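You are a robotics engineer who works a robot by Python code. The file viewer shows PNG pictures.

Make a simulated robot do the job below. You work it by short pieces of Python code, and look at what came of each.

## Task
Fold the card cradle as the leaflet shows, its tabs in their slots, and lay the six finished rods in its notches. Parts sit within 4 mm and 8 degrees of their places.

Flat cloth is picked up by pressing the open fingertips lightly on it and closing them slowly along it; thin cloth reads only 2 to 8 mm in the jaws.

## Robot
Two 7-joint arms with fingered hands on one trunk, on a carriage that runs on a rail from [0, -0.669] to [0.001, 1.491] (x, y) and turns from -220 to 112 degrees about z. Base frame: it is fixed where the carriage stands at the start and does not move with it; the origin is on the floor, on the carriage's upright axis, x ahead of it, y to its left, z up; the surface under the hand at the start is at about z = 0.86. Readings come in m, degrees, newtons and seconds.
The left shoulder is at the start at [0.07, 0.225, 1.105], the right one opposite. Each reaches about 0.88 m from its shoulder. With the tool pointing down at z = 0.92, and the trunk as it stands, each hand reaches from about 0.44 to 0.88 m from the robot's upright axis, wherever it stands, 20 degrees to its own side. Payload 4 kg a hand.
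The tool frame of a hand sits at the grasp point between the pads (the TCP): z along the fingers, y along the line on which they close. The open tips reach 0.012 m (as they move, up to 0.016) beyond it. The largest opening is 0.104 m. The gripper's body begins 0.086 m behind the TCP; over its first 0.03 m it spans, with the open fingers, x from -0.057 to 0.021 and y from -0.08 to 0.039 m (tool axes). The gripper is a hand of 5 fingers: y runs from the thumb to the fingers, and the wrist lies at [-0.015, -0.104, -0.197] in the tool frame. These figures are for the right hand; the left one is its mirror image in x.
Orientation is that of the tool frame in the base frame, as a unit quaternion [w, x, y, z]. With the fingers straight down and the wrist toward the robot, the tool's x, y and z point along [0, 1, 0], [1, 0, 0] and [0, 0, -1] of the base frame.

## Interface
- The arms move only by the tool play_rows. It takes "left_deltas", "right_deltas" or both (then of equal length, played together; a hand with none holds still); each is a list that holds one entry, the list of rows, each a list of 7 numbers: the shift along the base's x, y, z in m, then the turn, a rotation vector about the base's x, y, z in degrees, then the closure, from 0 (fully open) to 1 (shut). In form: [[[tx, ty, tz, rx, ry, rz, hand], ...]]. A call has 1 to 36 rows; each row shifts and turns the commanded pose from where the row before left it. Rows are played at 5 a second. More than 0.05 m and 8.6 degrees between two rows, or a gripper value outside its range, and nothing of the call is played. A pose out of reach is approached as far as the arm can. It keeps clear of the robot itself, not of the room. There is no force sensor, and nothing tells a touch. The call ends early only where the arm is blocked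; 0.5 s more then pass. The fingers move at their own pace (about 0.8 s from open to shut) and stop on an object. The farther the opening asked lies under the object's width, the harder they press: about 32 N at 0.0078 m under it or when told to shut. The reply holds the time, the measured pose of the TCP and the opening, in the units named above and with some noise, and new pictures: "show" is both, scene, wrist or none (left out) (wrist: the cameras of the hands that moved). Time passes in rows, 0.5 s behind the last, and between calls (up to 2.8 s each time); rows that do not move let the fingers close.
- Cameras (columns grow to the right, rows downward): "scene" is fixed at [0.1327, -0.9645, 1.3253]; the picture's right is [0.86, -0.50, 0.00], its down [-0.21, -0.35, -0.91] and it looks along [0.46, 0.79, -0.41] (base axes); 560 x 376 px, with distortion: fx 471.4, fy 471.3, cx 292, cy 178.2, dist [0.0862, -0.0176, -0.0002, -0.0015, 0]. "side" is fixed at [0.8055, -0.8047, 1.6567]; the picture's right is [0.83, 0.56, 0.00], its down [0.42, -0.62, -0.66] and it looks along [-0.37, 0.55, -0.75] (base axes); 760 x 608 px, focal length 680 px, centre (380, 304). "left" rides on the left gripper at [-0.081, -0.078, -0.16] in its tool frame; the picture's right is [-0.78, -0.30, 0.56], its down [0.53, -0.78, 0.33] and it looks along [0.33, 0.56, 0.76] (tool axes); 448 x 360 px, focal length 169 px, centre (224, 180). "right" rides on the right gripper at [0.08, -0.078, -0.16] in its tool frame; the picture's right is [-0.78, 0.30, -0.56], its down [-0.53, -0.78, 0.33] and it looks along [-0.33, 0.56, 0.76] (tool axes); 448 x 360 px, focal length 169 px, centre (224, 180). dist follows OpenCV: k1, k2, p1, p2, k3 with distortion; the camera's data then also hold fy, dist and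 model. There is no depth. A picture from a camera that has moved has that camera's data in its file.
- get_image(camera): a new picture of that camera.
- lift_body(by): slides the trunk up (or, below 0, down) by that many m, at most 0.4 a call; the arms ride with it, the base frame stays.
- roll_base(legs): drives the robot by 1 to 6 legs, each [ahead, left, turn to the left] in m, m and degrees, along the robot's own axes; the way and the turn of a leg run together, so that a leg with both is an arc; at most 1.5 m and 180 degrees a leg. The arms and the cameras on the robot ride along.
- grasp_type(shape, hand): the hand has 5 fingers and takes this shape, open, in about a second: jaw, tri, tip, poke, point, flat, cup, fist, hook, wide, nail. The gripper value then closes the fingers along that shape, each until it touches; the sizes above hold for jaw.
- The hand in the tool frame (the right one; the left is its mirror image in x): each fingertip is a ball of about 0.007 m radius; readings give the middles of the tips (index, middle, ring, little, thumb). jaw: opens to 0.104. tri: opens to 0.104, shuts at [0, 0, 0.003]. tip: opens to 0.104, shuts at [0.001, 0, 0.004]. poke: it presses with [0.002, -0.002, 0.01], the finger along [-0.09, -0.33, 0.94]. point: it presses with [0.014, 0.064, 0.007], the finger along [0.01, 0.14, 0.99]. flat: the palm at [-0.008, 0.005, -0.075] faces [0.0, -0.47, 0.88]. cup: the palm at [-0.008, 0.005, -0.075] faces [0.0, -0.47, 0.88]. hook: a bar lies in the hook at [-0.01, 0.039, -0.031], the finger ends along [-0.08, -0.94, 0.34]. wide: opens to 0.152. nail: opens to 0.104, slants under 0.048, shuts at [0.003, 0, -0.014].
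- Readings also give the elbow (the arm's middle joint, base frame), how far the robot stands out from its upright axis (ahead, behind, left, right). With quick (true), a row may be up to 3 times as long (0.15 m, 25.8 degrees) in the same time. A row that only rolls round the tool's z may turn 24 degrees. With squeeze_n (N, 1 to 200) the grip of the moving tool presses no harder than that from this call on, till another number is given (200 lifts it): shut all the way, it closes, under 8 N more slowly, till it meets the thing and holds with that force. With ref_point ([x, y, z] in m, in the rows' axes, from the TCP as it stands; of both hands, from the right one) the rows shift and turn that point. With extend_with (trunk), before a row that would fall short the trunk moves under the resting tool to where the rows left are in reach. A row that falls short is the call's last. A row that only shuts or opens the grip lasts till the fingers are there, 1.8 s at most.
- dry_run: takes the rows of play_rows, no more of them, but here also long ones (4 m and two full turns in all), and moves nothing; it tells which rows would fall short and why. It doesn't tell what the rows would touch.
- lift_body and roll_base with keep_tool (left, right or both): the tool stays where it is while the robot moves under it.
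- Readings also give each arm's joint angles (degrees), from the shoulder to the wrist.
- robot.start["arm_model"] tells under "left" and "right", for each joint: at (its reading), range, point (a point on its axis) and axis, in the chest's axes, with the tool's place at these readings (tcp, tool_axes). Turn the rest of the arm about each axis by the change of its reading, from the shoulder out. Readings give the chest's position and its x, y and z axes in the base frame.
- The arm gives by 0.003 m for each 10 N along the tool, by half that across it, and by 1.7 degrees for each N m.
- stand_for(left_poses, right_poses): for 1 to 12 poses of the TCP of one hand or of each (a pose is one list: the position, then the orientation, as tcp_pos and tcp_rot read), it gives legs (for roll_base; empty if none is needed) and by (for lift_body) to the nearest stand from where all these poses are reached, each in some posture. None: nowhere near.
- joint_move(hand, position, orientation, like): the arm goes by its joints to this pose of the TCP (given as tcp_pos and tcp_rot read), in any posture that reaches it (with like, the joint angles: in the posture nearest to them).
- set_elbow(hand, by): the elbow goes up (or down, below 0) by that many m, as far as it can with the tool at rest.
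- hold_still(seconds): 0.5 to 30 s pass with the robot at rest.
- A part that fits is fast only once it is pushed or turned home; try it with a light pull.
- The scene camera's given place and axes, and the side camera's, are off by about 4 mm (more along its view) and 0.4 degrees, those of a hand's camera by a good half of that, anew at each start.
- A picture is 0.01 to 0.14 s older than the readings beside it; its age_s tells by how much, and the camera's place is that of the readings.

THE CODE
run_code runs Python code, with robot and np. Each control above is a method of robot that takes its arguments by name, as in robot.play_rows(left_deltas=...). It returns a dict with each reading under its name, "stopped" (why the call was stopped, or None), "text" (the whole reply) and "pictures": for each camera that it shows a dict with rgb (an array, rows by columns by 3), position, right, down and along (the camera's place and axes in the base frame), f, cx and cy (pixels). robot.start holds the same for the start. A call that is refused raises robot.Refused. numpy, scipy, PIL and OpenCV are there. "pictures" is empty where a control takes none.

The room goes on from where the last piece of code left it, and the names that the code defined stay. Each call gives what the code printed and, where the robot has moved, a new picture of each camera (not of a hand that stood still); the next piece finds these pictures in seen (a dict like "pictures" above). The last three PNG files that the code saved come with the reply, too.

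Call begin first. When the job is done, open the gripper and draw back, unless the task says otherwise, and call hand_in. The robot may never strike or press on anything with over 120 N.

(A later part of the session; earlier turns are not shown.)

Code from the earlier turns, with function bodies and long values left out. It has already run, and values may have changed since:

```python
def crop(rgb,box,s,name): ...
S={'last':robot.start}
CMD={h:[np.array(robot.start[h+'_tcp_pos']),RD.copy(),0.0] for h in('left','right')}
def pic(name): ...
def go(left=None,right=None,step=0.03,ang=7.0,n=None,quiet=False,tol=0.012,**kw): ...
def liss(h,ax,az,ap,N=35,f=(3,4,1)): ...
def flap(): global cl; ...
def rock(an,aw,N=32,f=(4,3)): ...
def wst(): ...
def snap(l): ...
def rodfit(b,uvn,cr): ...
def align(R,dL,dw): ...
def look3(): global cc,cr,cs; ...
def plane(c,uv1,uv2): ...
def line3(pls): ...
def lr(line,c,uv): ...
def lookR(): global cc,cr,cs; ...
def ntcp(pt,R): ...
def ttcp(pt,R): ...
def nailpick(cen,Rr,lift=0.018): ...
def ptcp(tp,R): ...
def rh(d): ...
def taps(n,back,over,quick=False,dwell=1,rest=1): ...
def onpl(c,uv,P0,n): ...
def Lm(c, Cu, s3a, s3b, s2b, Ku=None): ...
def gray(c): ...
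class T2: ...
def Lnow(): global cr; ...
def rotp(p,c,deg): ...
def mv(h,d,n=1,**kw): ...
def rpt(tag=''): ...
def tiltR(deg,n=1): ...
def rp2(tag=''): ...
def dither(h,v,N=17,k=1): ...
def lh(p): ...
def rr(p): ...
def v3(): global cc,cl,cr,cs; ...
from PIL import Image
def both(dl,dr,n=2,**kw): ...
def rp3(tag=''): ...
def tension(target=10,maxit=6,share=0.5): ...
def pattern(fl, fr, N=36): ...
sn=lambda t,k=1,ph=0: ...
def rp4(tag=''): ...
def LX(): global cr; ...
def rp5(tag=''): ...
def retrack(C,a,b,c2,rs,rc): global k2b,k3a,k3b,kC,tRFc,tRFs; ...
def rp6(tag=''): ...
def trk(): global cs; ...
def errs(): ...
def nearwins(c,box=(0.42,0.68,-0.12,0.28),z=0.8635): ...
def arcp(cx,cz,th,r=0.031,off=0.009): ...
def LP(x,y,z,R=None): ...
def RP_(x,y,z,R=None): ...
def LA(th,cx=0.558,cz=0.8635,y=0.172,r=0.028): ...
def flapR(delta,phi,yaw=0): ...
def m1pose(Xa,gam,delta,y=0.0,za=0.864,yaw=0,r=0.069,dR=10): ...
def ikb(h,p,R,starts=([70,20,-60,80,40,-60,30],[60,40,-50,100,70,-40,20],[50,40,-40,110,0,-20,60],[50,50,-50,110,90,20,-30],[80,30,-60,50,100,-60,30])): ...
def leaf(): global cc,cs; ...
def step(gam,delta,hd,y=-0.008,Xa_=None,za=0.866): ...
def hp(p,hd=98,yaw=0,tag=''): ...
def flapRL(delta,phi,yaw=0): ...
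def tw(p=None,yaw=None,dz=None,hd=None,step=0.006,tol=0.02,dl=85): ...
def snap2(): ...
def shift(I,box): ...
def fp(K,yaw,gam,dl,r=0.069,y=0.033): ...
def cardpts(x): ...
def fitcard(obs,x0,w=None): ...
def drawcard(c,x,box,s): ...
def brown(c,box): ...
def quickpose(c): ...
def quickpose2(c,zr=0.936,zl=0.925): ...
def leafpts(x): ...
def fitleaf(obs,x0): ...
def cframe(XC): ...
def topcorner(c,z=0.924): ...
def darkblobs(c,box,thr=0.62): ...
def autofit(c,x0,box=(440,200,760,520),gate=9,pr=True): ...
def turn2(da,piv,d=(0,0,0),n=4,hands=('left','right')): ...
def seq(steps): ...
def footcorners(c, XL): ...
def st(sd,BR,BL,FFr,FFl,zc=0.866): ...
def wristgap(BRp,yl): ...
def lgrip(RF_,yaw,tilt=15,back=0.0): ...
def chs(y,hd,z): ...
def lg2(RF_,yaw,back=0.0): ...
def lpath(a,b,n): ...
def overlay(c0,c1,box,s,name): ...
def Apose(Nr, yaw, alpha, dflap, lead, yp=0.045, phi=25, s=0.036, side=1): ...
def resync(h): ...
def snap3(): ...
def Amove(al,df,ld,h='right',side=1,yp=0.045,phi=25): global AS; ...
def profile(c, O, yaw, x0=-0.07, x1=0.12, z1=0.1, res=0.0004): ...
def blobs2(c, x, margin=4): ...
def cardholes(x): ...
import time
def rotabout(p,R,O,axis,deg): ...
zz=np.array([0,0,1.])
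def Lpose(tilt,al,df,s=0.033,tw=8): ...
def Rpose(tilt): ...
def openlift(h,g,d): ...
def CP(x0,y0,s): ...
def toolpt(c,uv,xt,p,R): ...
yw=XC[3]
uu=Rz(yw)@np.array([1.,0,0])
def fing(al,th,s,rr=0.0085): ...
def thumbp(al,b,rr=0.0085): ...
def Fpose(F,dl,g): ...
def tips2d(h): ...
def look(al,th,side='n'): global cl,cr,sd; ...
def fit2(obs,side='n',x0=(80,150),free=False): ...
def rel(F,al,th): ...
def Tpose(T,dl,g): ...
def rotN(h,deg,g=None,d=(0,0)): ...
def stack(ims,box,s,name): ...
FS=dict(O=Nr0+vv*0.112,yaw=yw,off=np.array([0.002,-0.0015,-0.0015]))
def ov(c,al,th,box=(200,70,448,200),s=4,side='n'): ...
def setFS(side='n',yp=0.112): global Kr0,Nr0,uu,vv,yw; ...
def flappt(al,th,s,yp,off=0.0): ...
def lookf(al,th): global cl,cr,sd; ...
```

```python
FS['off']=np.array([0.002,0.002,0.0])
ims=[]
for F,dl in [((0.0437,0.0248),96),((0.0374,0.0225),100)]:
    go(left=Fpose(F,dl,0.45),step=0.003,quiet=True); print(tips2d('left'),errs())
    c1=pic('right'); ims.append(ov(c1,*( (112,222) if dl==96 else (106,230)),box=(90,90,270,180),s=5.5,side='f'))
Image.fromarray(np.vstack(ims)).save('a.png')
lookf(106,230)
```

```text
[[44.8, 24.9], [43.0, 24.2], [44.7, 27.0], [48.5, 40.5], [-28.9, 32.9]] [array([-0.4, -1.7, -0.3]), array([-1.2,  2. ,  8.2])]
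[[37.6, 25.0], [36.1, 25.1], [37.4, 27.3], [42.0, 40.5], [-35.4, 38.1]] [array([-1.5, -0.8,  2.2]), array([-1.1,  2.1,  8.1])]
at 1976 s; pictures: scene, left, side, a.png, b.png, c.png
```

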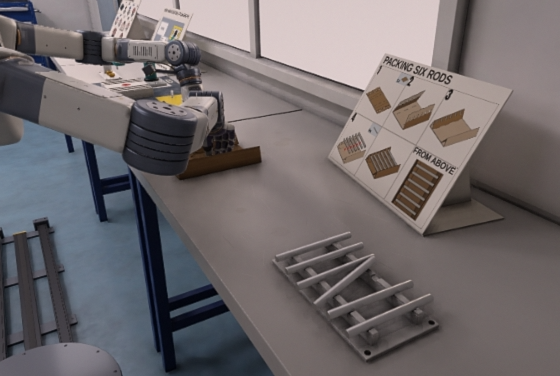

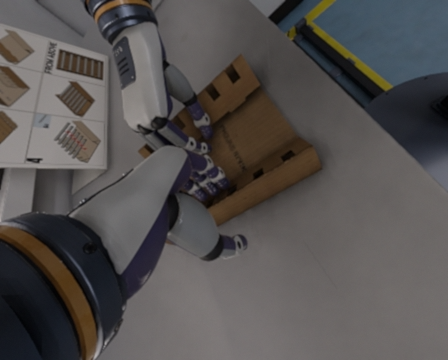

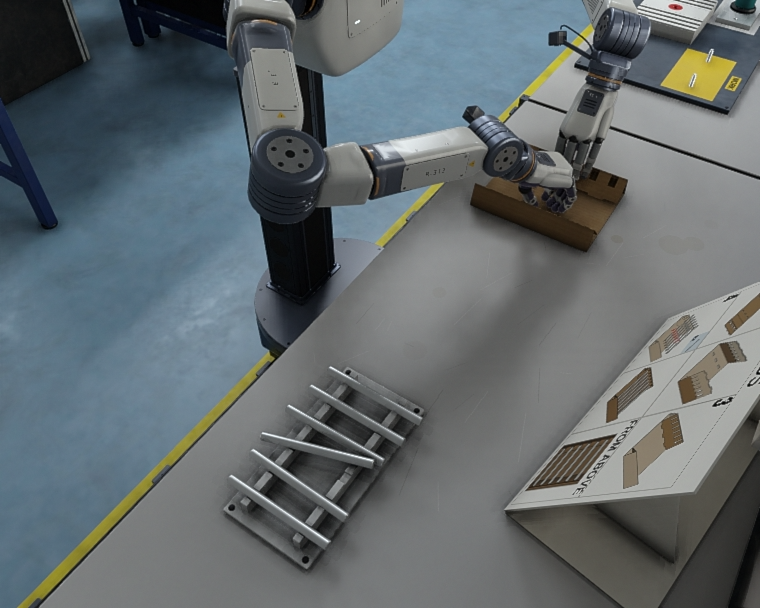

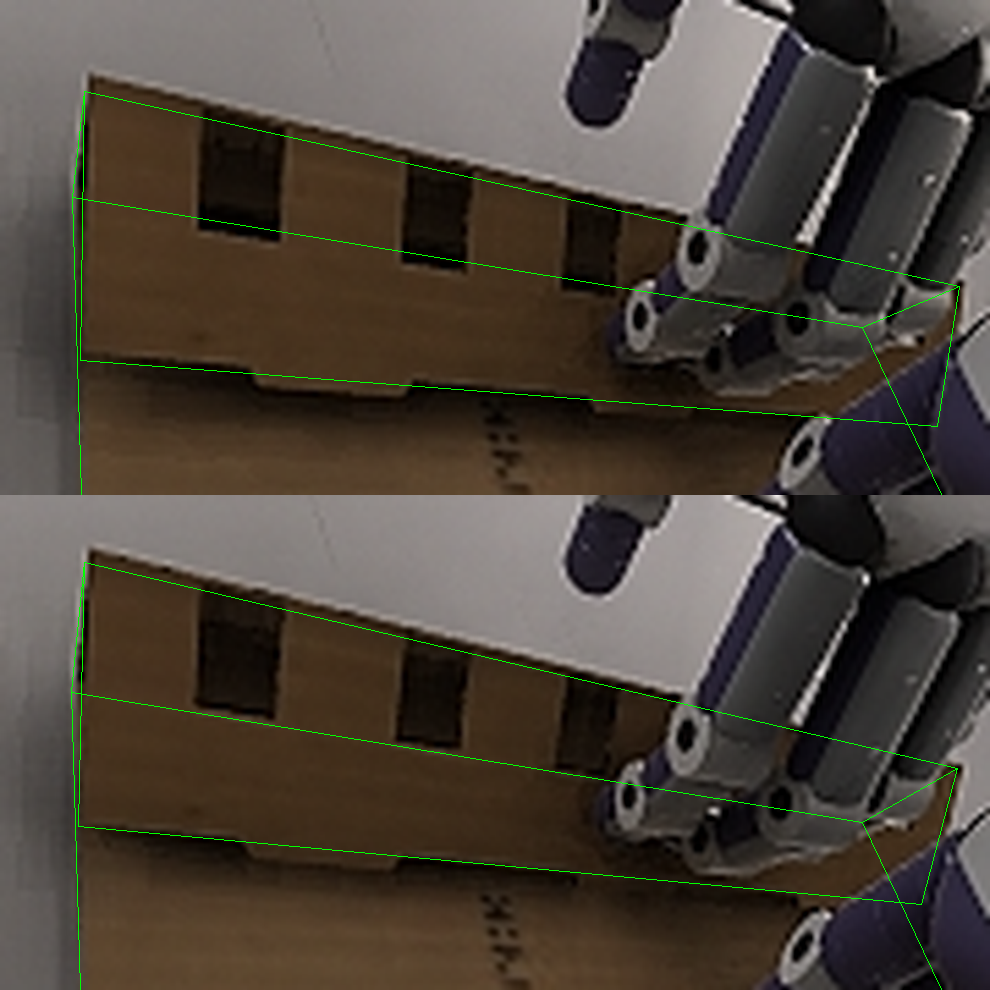

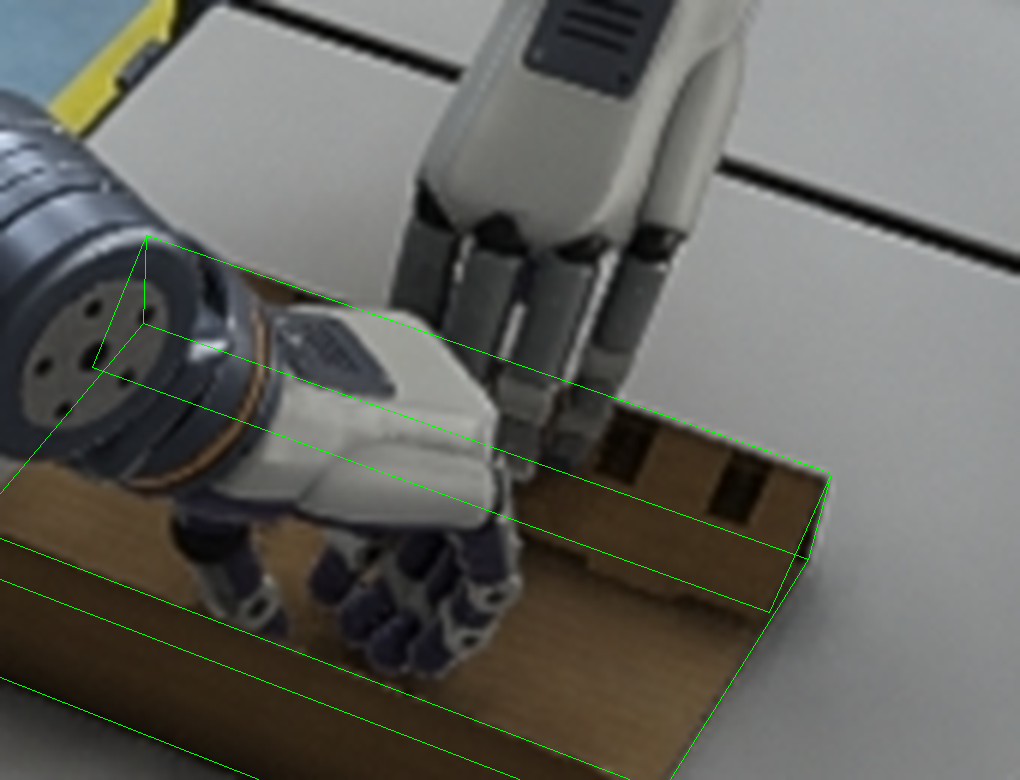

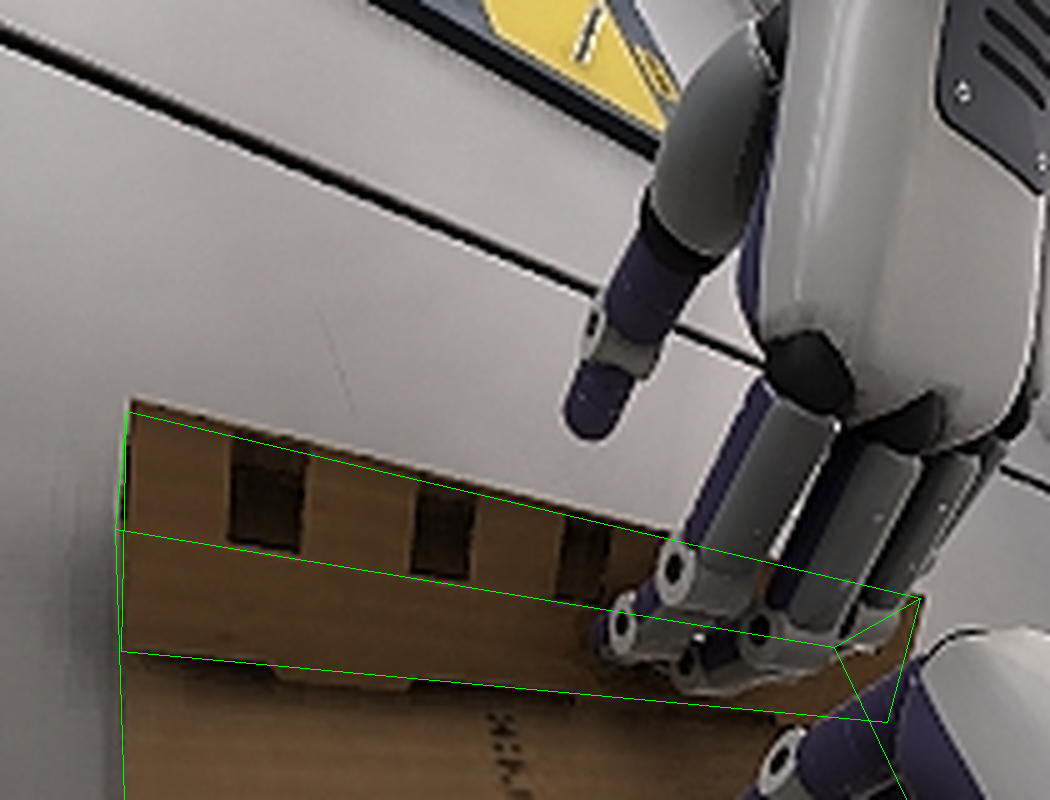

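```python
ims=[]
for F in [(0.0345,0.0195),(0.032,0.018),(0.030,0.0172)]:
    go(left=Fpose(F,100,0.45),step=0.002,quiet=True); print(tips2d('left'),errs())
    c1=pic('right'); ims.append(c1['rgb'])
stack(ims,(95,92,235,165),7,'a.png')
```

```text
[[35.3, 21.6], [33.8, 21.7], [35.2, 23.9], [39.7, 37.2], [-37.7, 34.7]] [array([-1.3, -1.4,  1.8]), array([-1.2,  2.1,  8.1])]
[[34.9, 21.7], [33.5, 21.8], [34.8, 24.1], [39.3, 37.4], [-38.1, 34.3]] [array([-0. , -3.4,  3.2]), array([-1.5,  1.6,  7.2])]
[[32.4, 21.6], [33.1, 21.0], [33.0, 23.4], [37.5, 36.7], [-40.0, 33.6]] [array([-1.5, -3.6,  3.3]), array([-1.5,  1.6,  7.3])]
at 1978 s; pictures: scene, left, side, a.png
```

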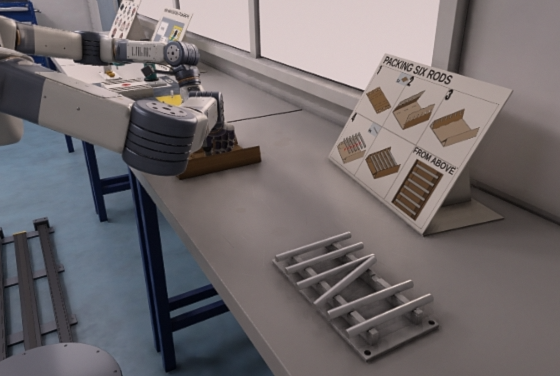

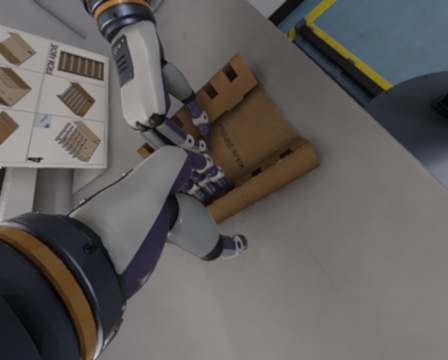

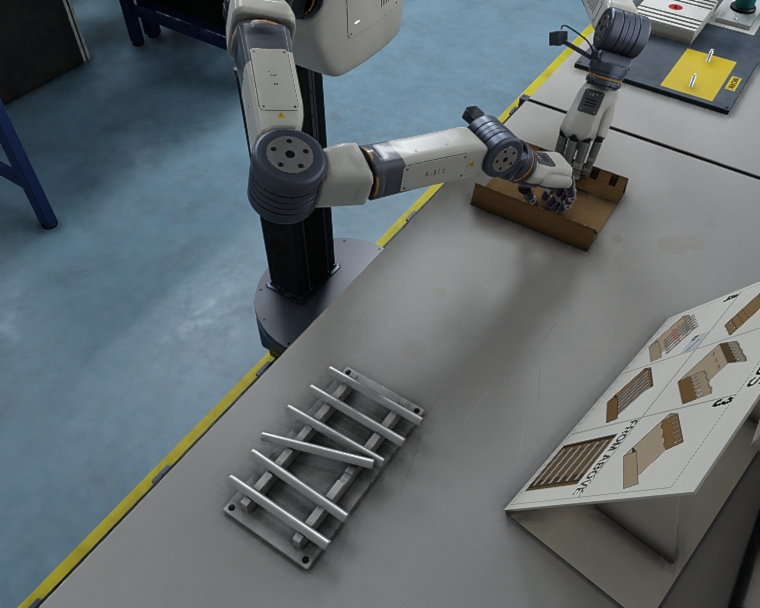

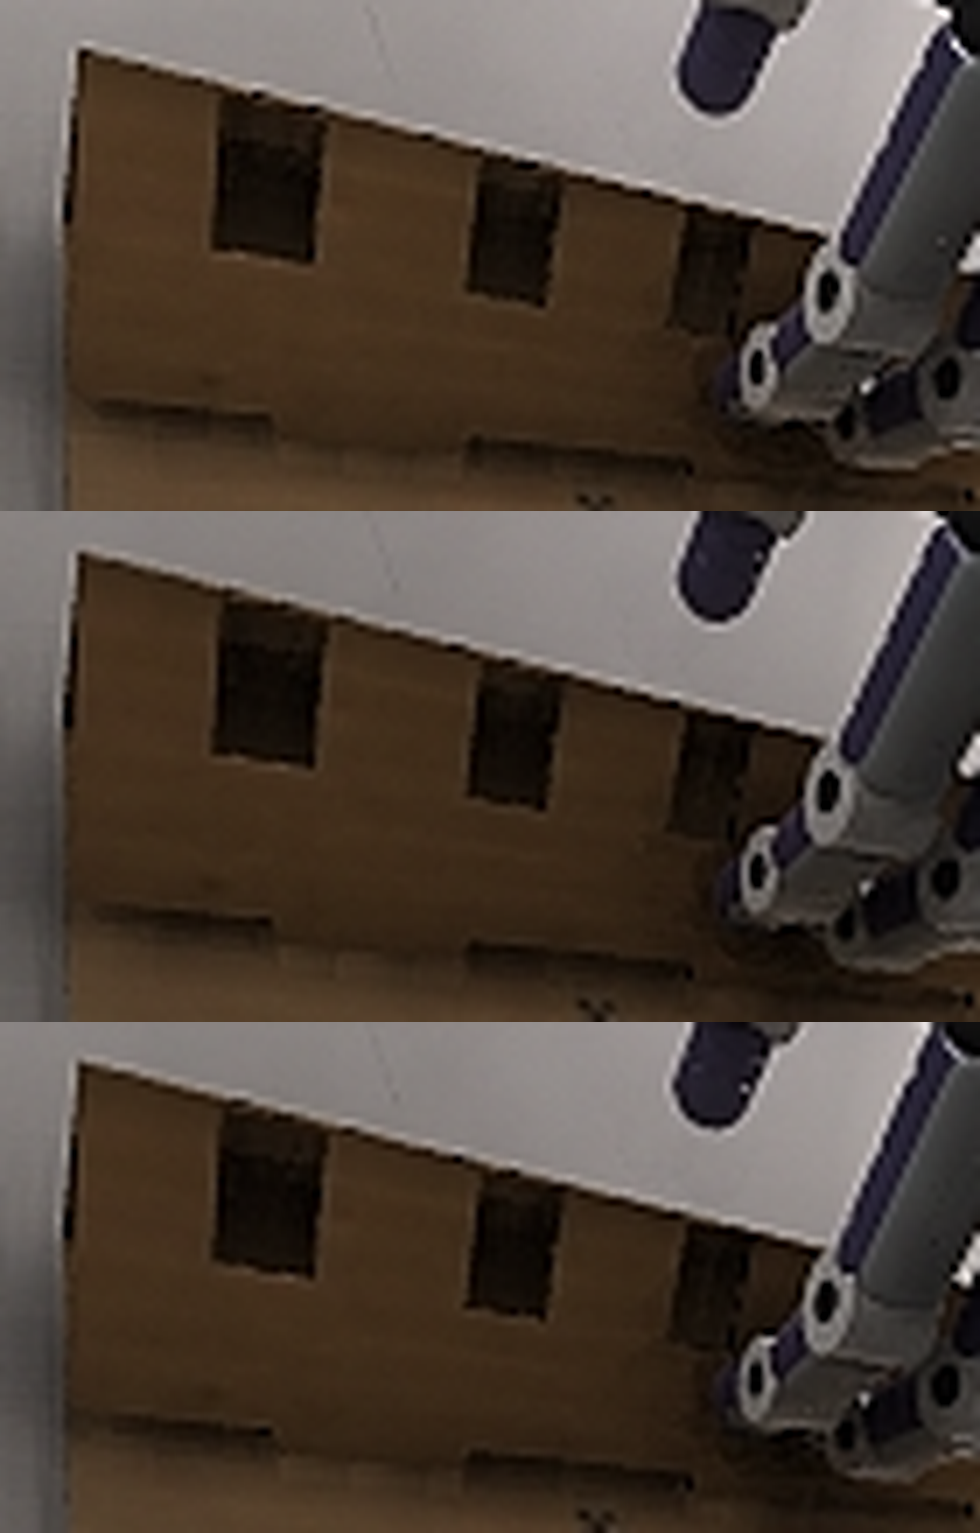

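```python
ims=[]
for F in [(0.030,0.0195),(0.0285,0.0205)]:
    go(left=Fpose(F,100,0.45),step=0.002,quiet=True); print(tips2d('left'),errs())
    c1=pic('right'); ims.append(c1['rgb'])
stack(ims,(95,92,235,165),7,'a.png')
sd=pic('side'); crop(sd['rgb'],(570,160,640,215),14,'b.png')
```

```text
[[28.7, 21.0], [28.5, 19.7], [30.3, 23.0], [34.9, 36.3], [-42.6, 33.7]] [array([-1.6, -1. ,  0.9]), array([-1.2,  3.1,  9.4])]
[[29.9, 21.3], [29.7, 21.1], [30.8, 23.5], [35.4, 36.7], [-42.1, 34.3]] [array([-1. , -3. ,  0.5]), array([-2.2,  2.3,  8.3])]
at 1980 s; pictures: scene, left, side, a.png, b.png
```

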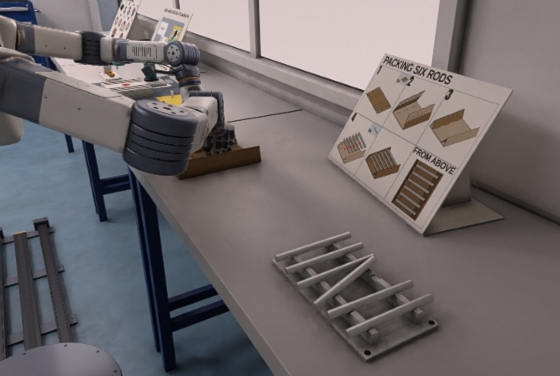

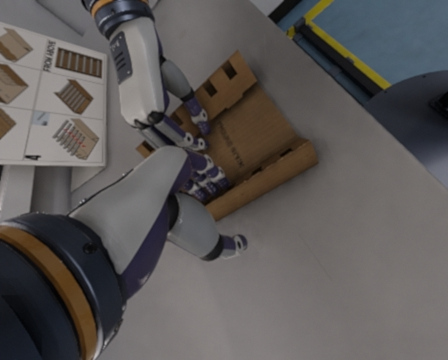

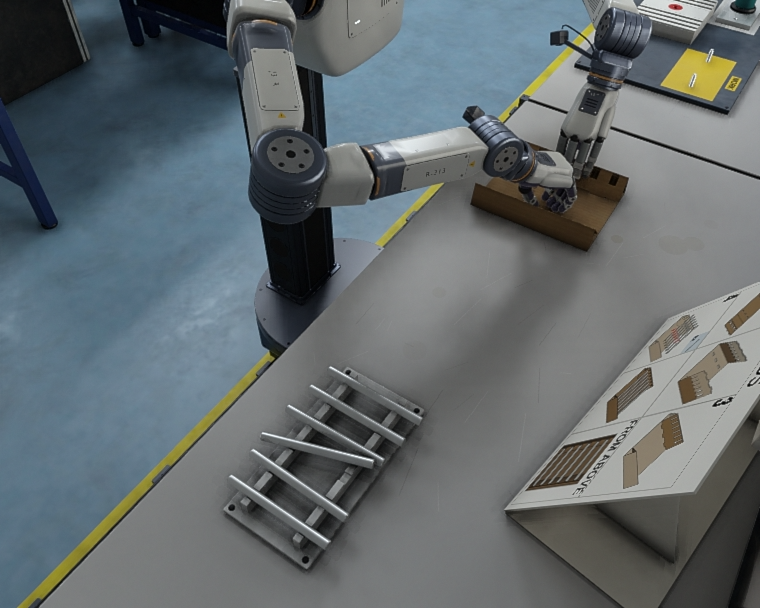

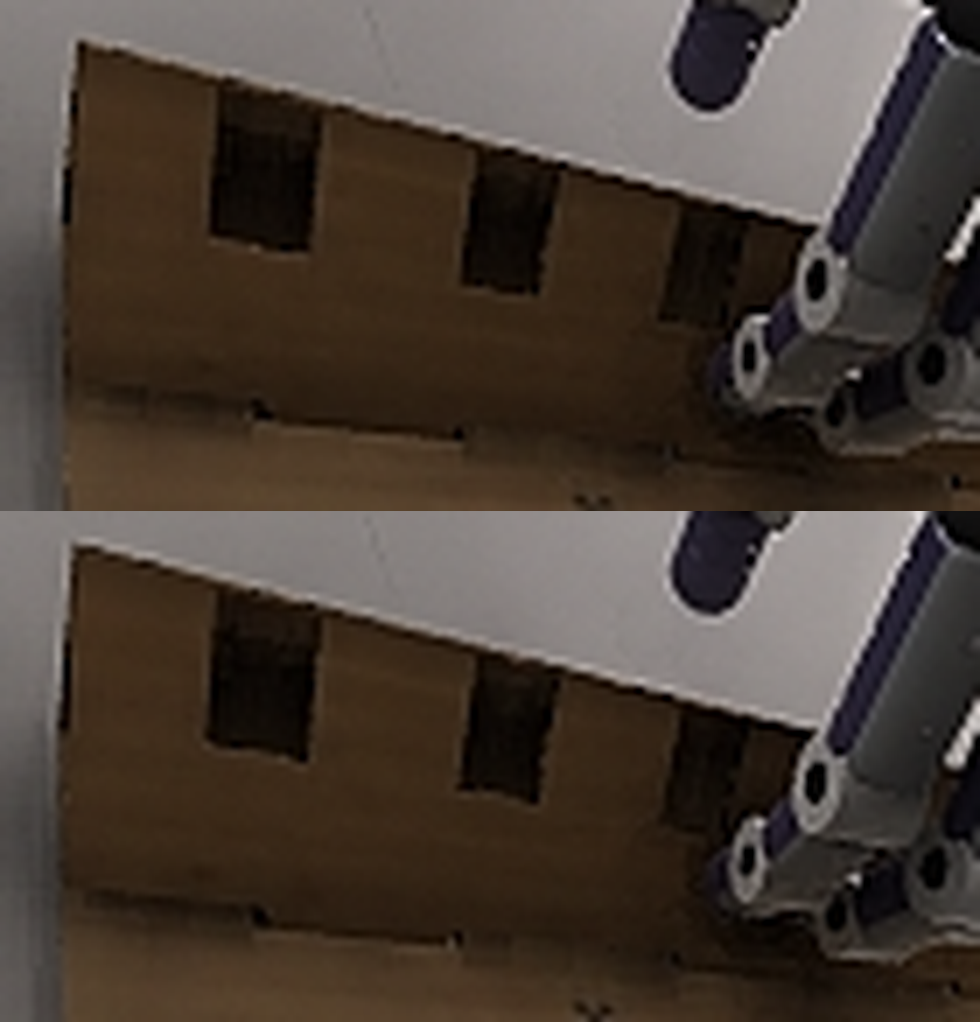

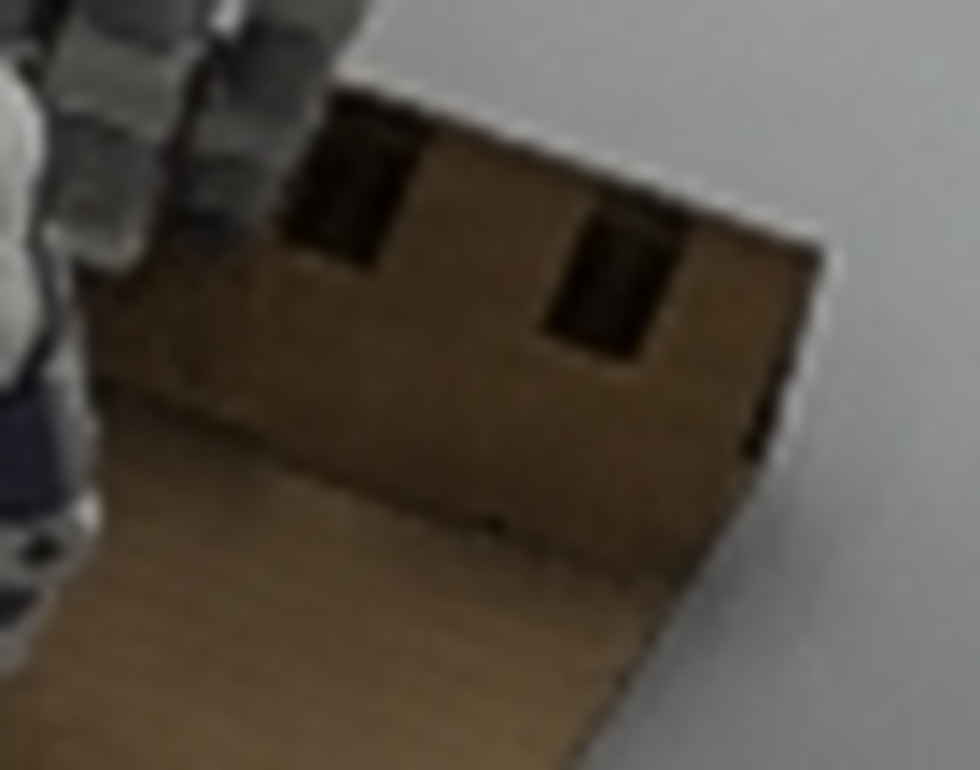

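```python
F1=np.array([0.0285,0.0195]); ims=[]
go(left=[Fpose(F1,102,0.55),Fpose(F1,104,0.65),Fpose(F1,106,0.72),Fpose(F1,107,0.78),Fpose(F1,107,0.78)],step=0.05,quiet=True,tol=0.02)
print(tips2d('left'),errs(),S['last']['left_gripper_width']); ims.append(pic('right')['rgb'])
rotN('left',0,g=0.86,d=(0.001,-0.003)); rotN('left',0,d=(0.001,-0.003)); ims.append(pic('right')['rgb'])
rotN('left',0,d=(0.001,-0.002)); ims.append(pic('right')['rgb'])
stack(ims,(95,92,235,165),7,'a.png')
```

```text
[[30.2, 18.4], [33.5, 18.1], [29.8, 23.3], [33.9, 34.5], [-6.3, 31.7]] [array([-0.2, -1.3,  0.1]), array([-2.4,  2.6,  8.8])] 0.0293
[[29.6, 19.3], [32.5, 18.5], [28.7, 22.3], [32.7, 35.0], [-3.0, 28.9]] [array([-1. , -1.8,  1.5]), array([-2.5,  2.4,  8.7])] 0.0254
[[31.5, 17.8], [33.7, 17.0], [31.6, 20.9], [35.5, 33.2], [-1.4, 27.3]] [array([-0.9, -3.6,  2.5]), array([-2.6,  2.6,  8.1])] 0.0254
[[31.2, 17.3], [33.4, 16.5], [30.1, 20.9], [35.2, 32.7], [-2.9, 27.3]] [array([-1.2, -2.3,  3.9]), array([-0.9,  2.6,  9. ])] 0.0253
at 1984 s; pictures: scene, right, left, side, a.png
```

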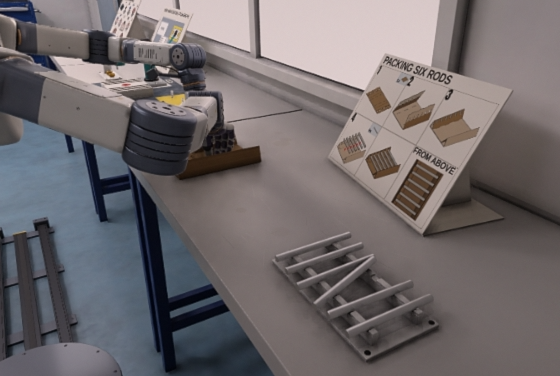

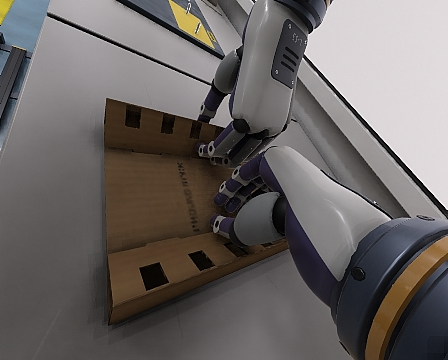

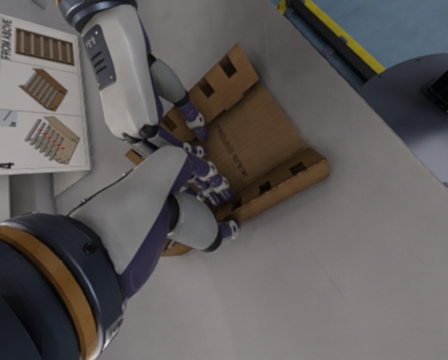

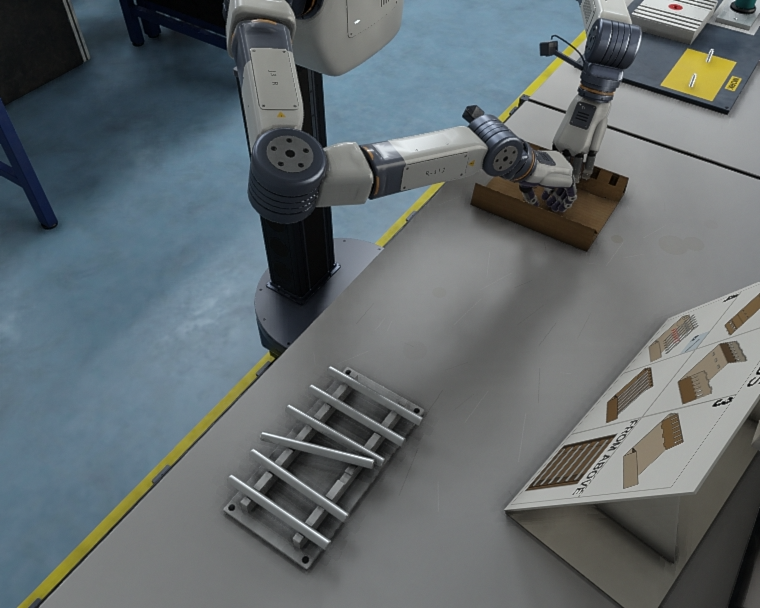

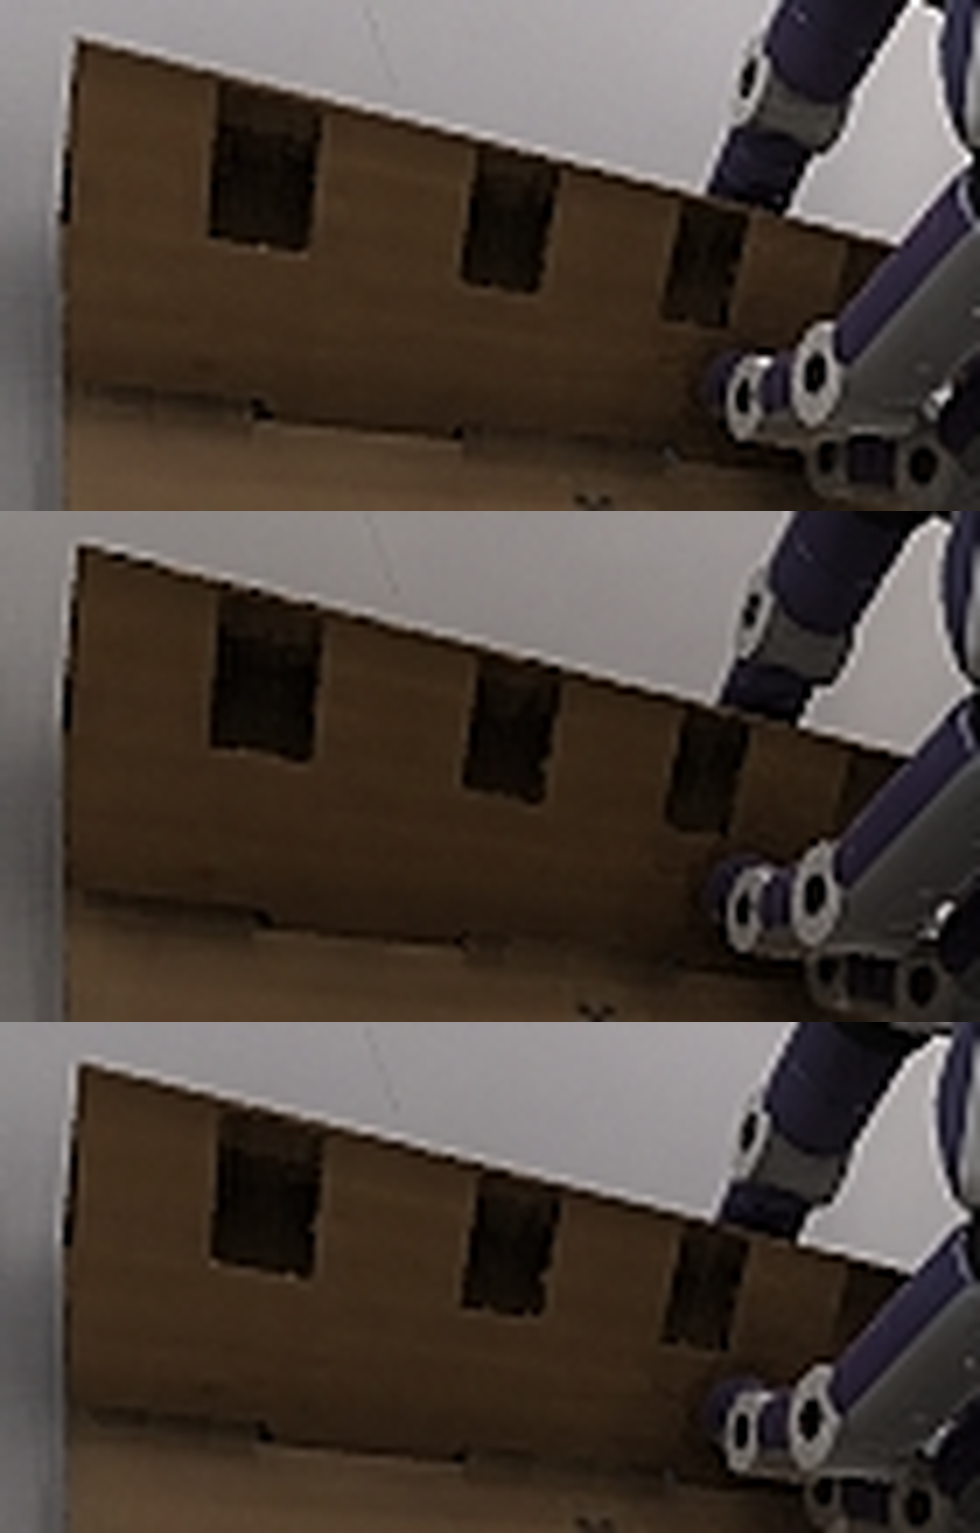

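```python
cl,cr,sd=[pic(n) for n in ('left','right','side')]
crop(cr['rgb'],(95,190,300,335),5,'a.png'); crop(cl['rgb'],(130,30,340,230),5,'b.png'); print(tips2d('right'))
```

```text
[[104.2, 13.4], [113.7, 11.8], [123.6, 14.1], [133.2, 25.1], [126.6, 9.9]]
at 1984 s; pictures: a.png, b.png
```

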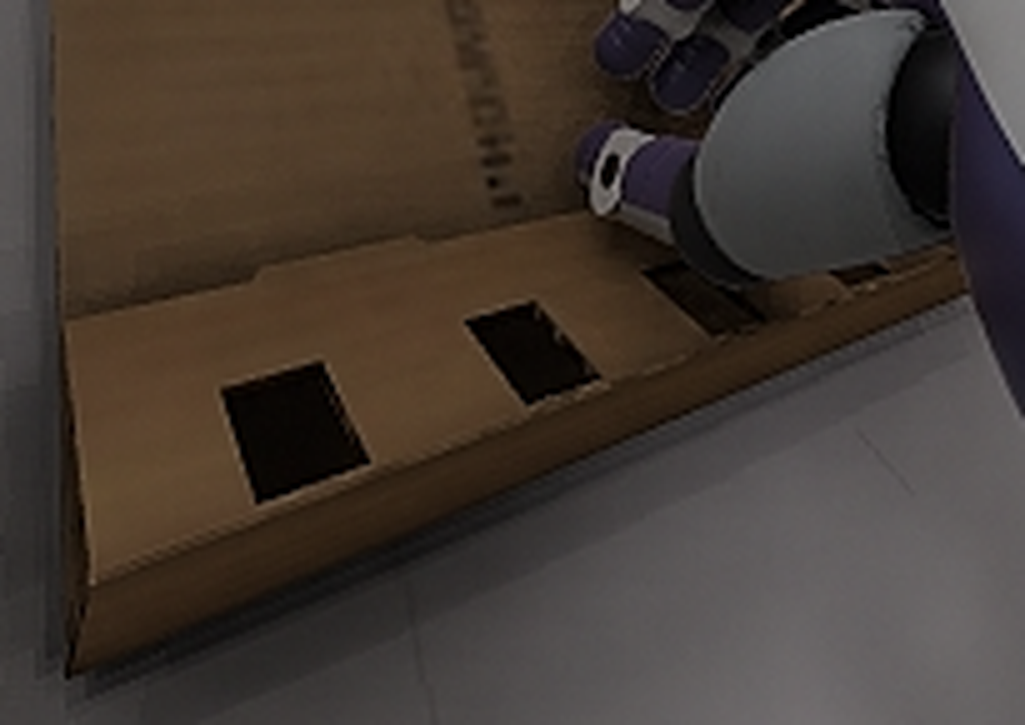

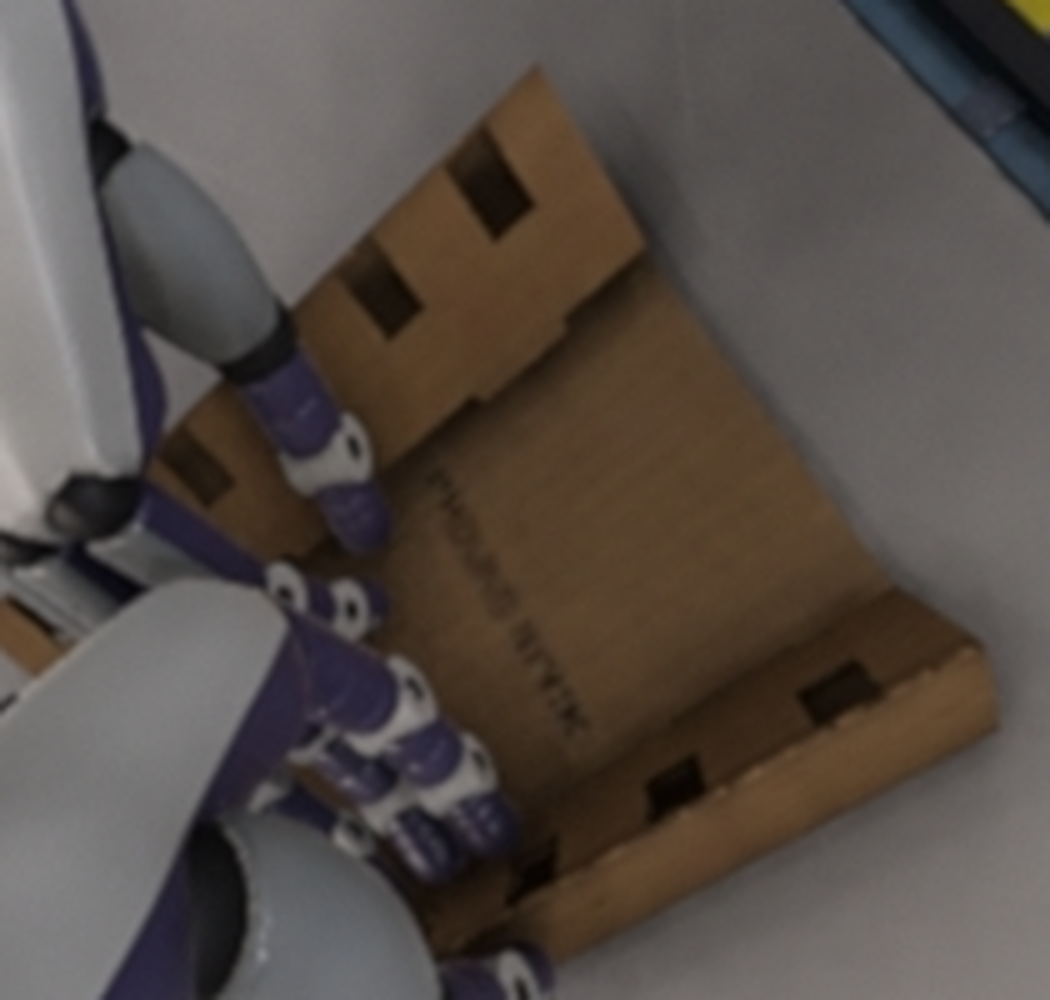

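```python
rotN('left',0,d=(0.002,0.004))
p,R,g=CMD['left']; ui=-uu
go(left=[(p,R,0.62),(p,R,0.62),(p+ui*0.001+zz*0.008,R,0.62),(p+zz*0.02,R,0.62),(p-ui*0.01+zz*0.045,flapR(95,0,yw+180)[0],0.62),(p-ui*0.03+zz*0.06,flapR(85,0,yw+180)[0],0.62)],quiet=True,tol=0.02)
ims=[pic('right')['rgb']]
t0=time.time()
for t in (1,3):
    for k in range(t): robot.hold_still(seconds=30)
    ims.append(pic('right')['rgb'])
print(time.time()-t0)
stack(ims,(95,92,265,175),6,'a.png')
```

```text
[[31.6, 17.7], [33.3, 17.1], [30.5, 21.2], [34.6, 32.8], [-2.5, 28.0]] [array([-1.2, -0.7,  0.4]), array([-1.1,  3.6,  8.2])] 0.0234
84.01167392730713
at 2107 s; pictures: scene, left, side, a.png
```

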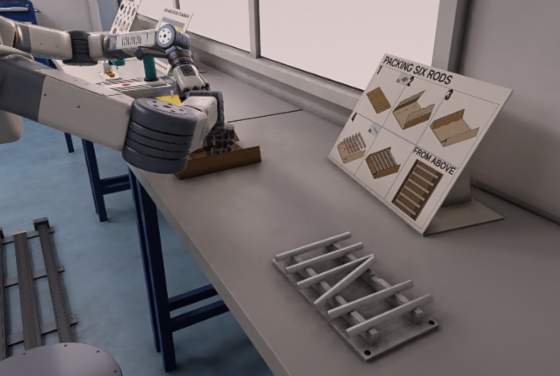

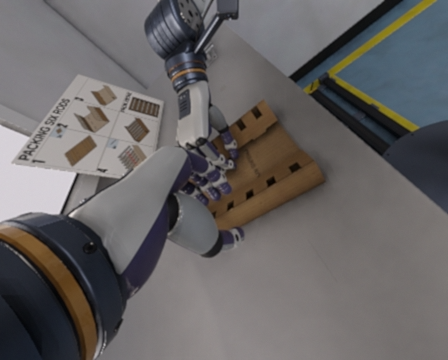

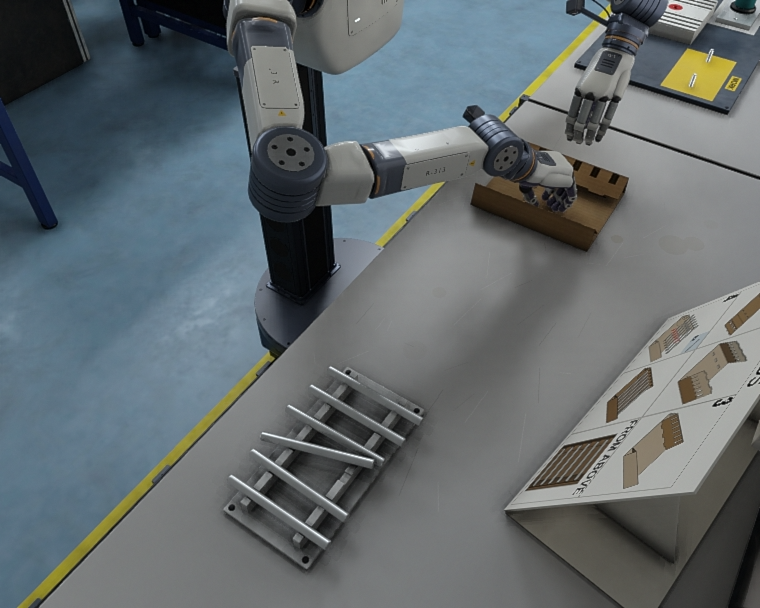

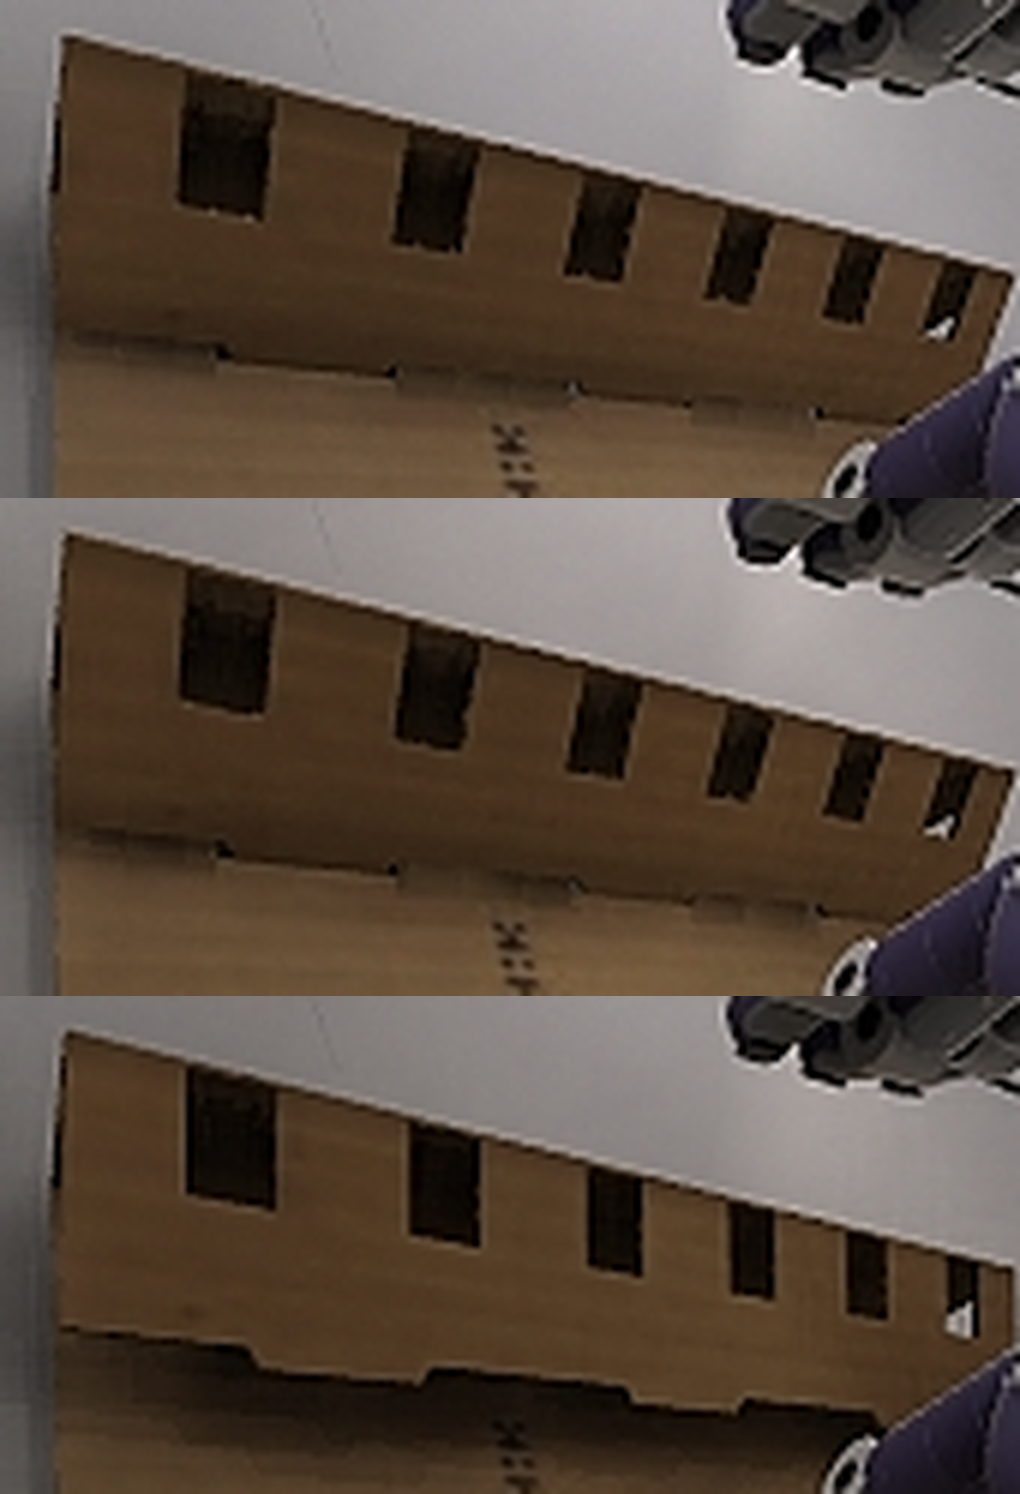

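```python
mv('right',[0,0,-0.003],n=2)
FS['off']=np.array([0.002,0.002,0.0005])
go(left=[Fpose((0.045,0.06),95,0.68),Fpose((0.054,0.043),100,0.68)],step=0.01,quiet=True)
go(left=[Fpose(fing(*k),100,0.68) for k in [(106,203,0.039),(108,212,0.038),(108,224,0.036),(104,230,0.035),(101,236,0.034)]],step=0.004,quiet=True,tol=0.02)
print(tips2d('left'),errs()); ims=[pic('right')['rgb']]
F1=fing(101,236,0.034)+[-0.003,0]
go(left=[Fpose(F1,100,0.68)],step=0.002,quiet=True,tol=0.02)
print(tips2d('left'),errs()); ims.append(pic('right')['rgb'])
stack(ims,(95,92,235,165),7,'a.png')
cl=pic('left'); crop(cl['rgb'],(220,120,350,230),8,'b.png')
```

```text
[[33.9, 18.0], [34.1, 17.8], [35.3, 21.9], [38.2, 33.1], [-13.1, 26.8]] [array([-2. , -1. , -0.7]), array([-1.5,  3.6, 11.2])]
[[29.5, 17.7], [29.5, 15.7], [31.0, 21.4], [33.9, 32.7], [-17.5, 26.5]] [array([-1.8,  0.4, -1. ]), array([-1.4,  3.4, 11.2])]
at 2113 s; pictures: scene, left, side, a.png, b.png
```

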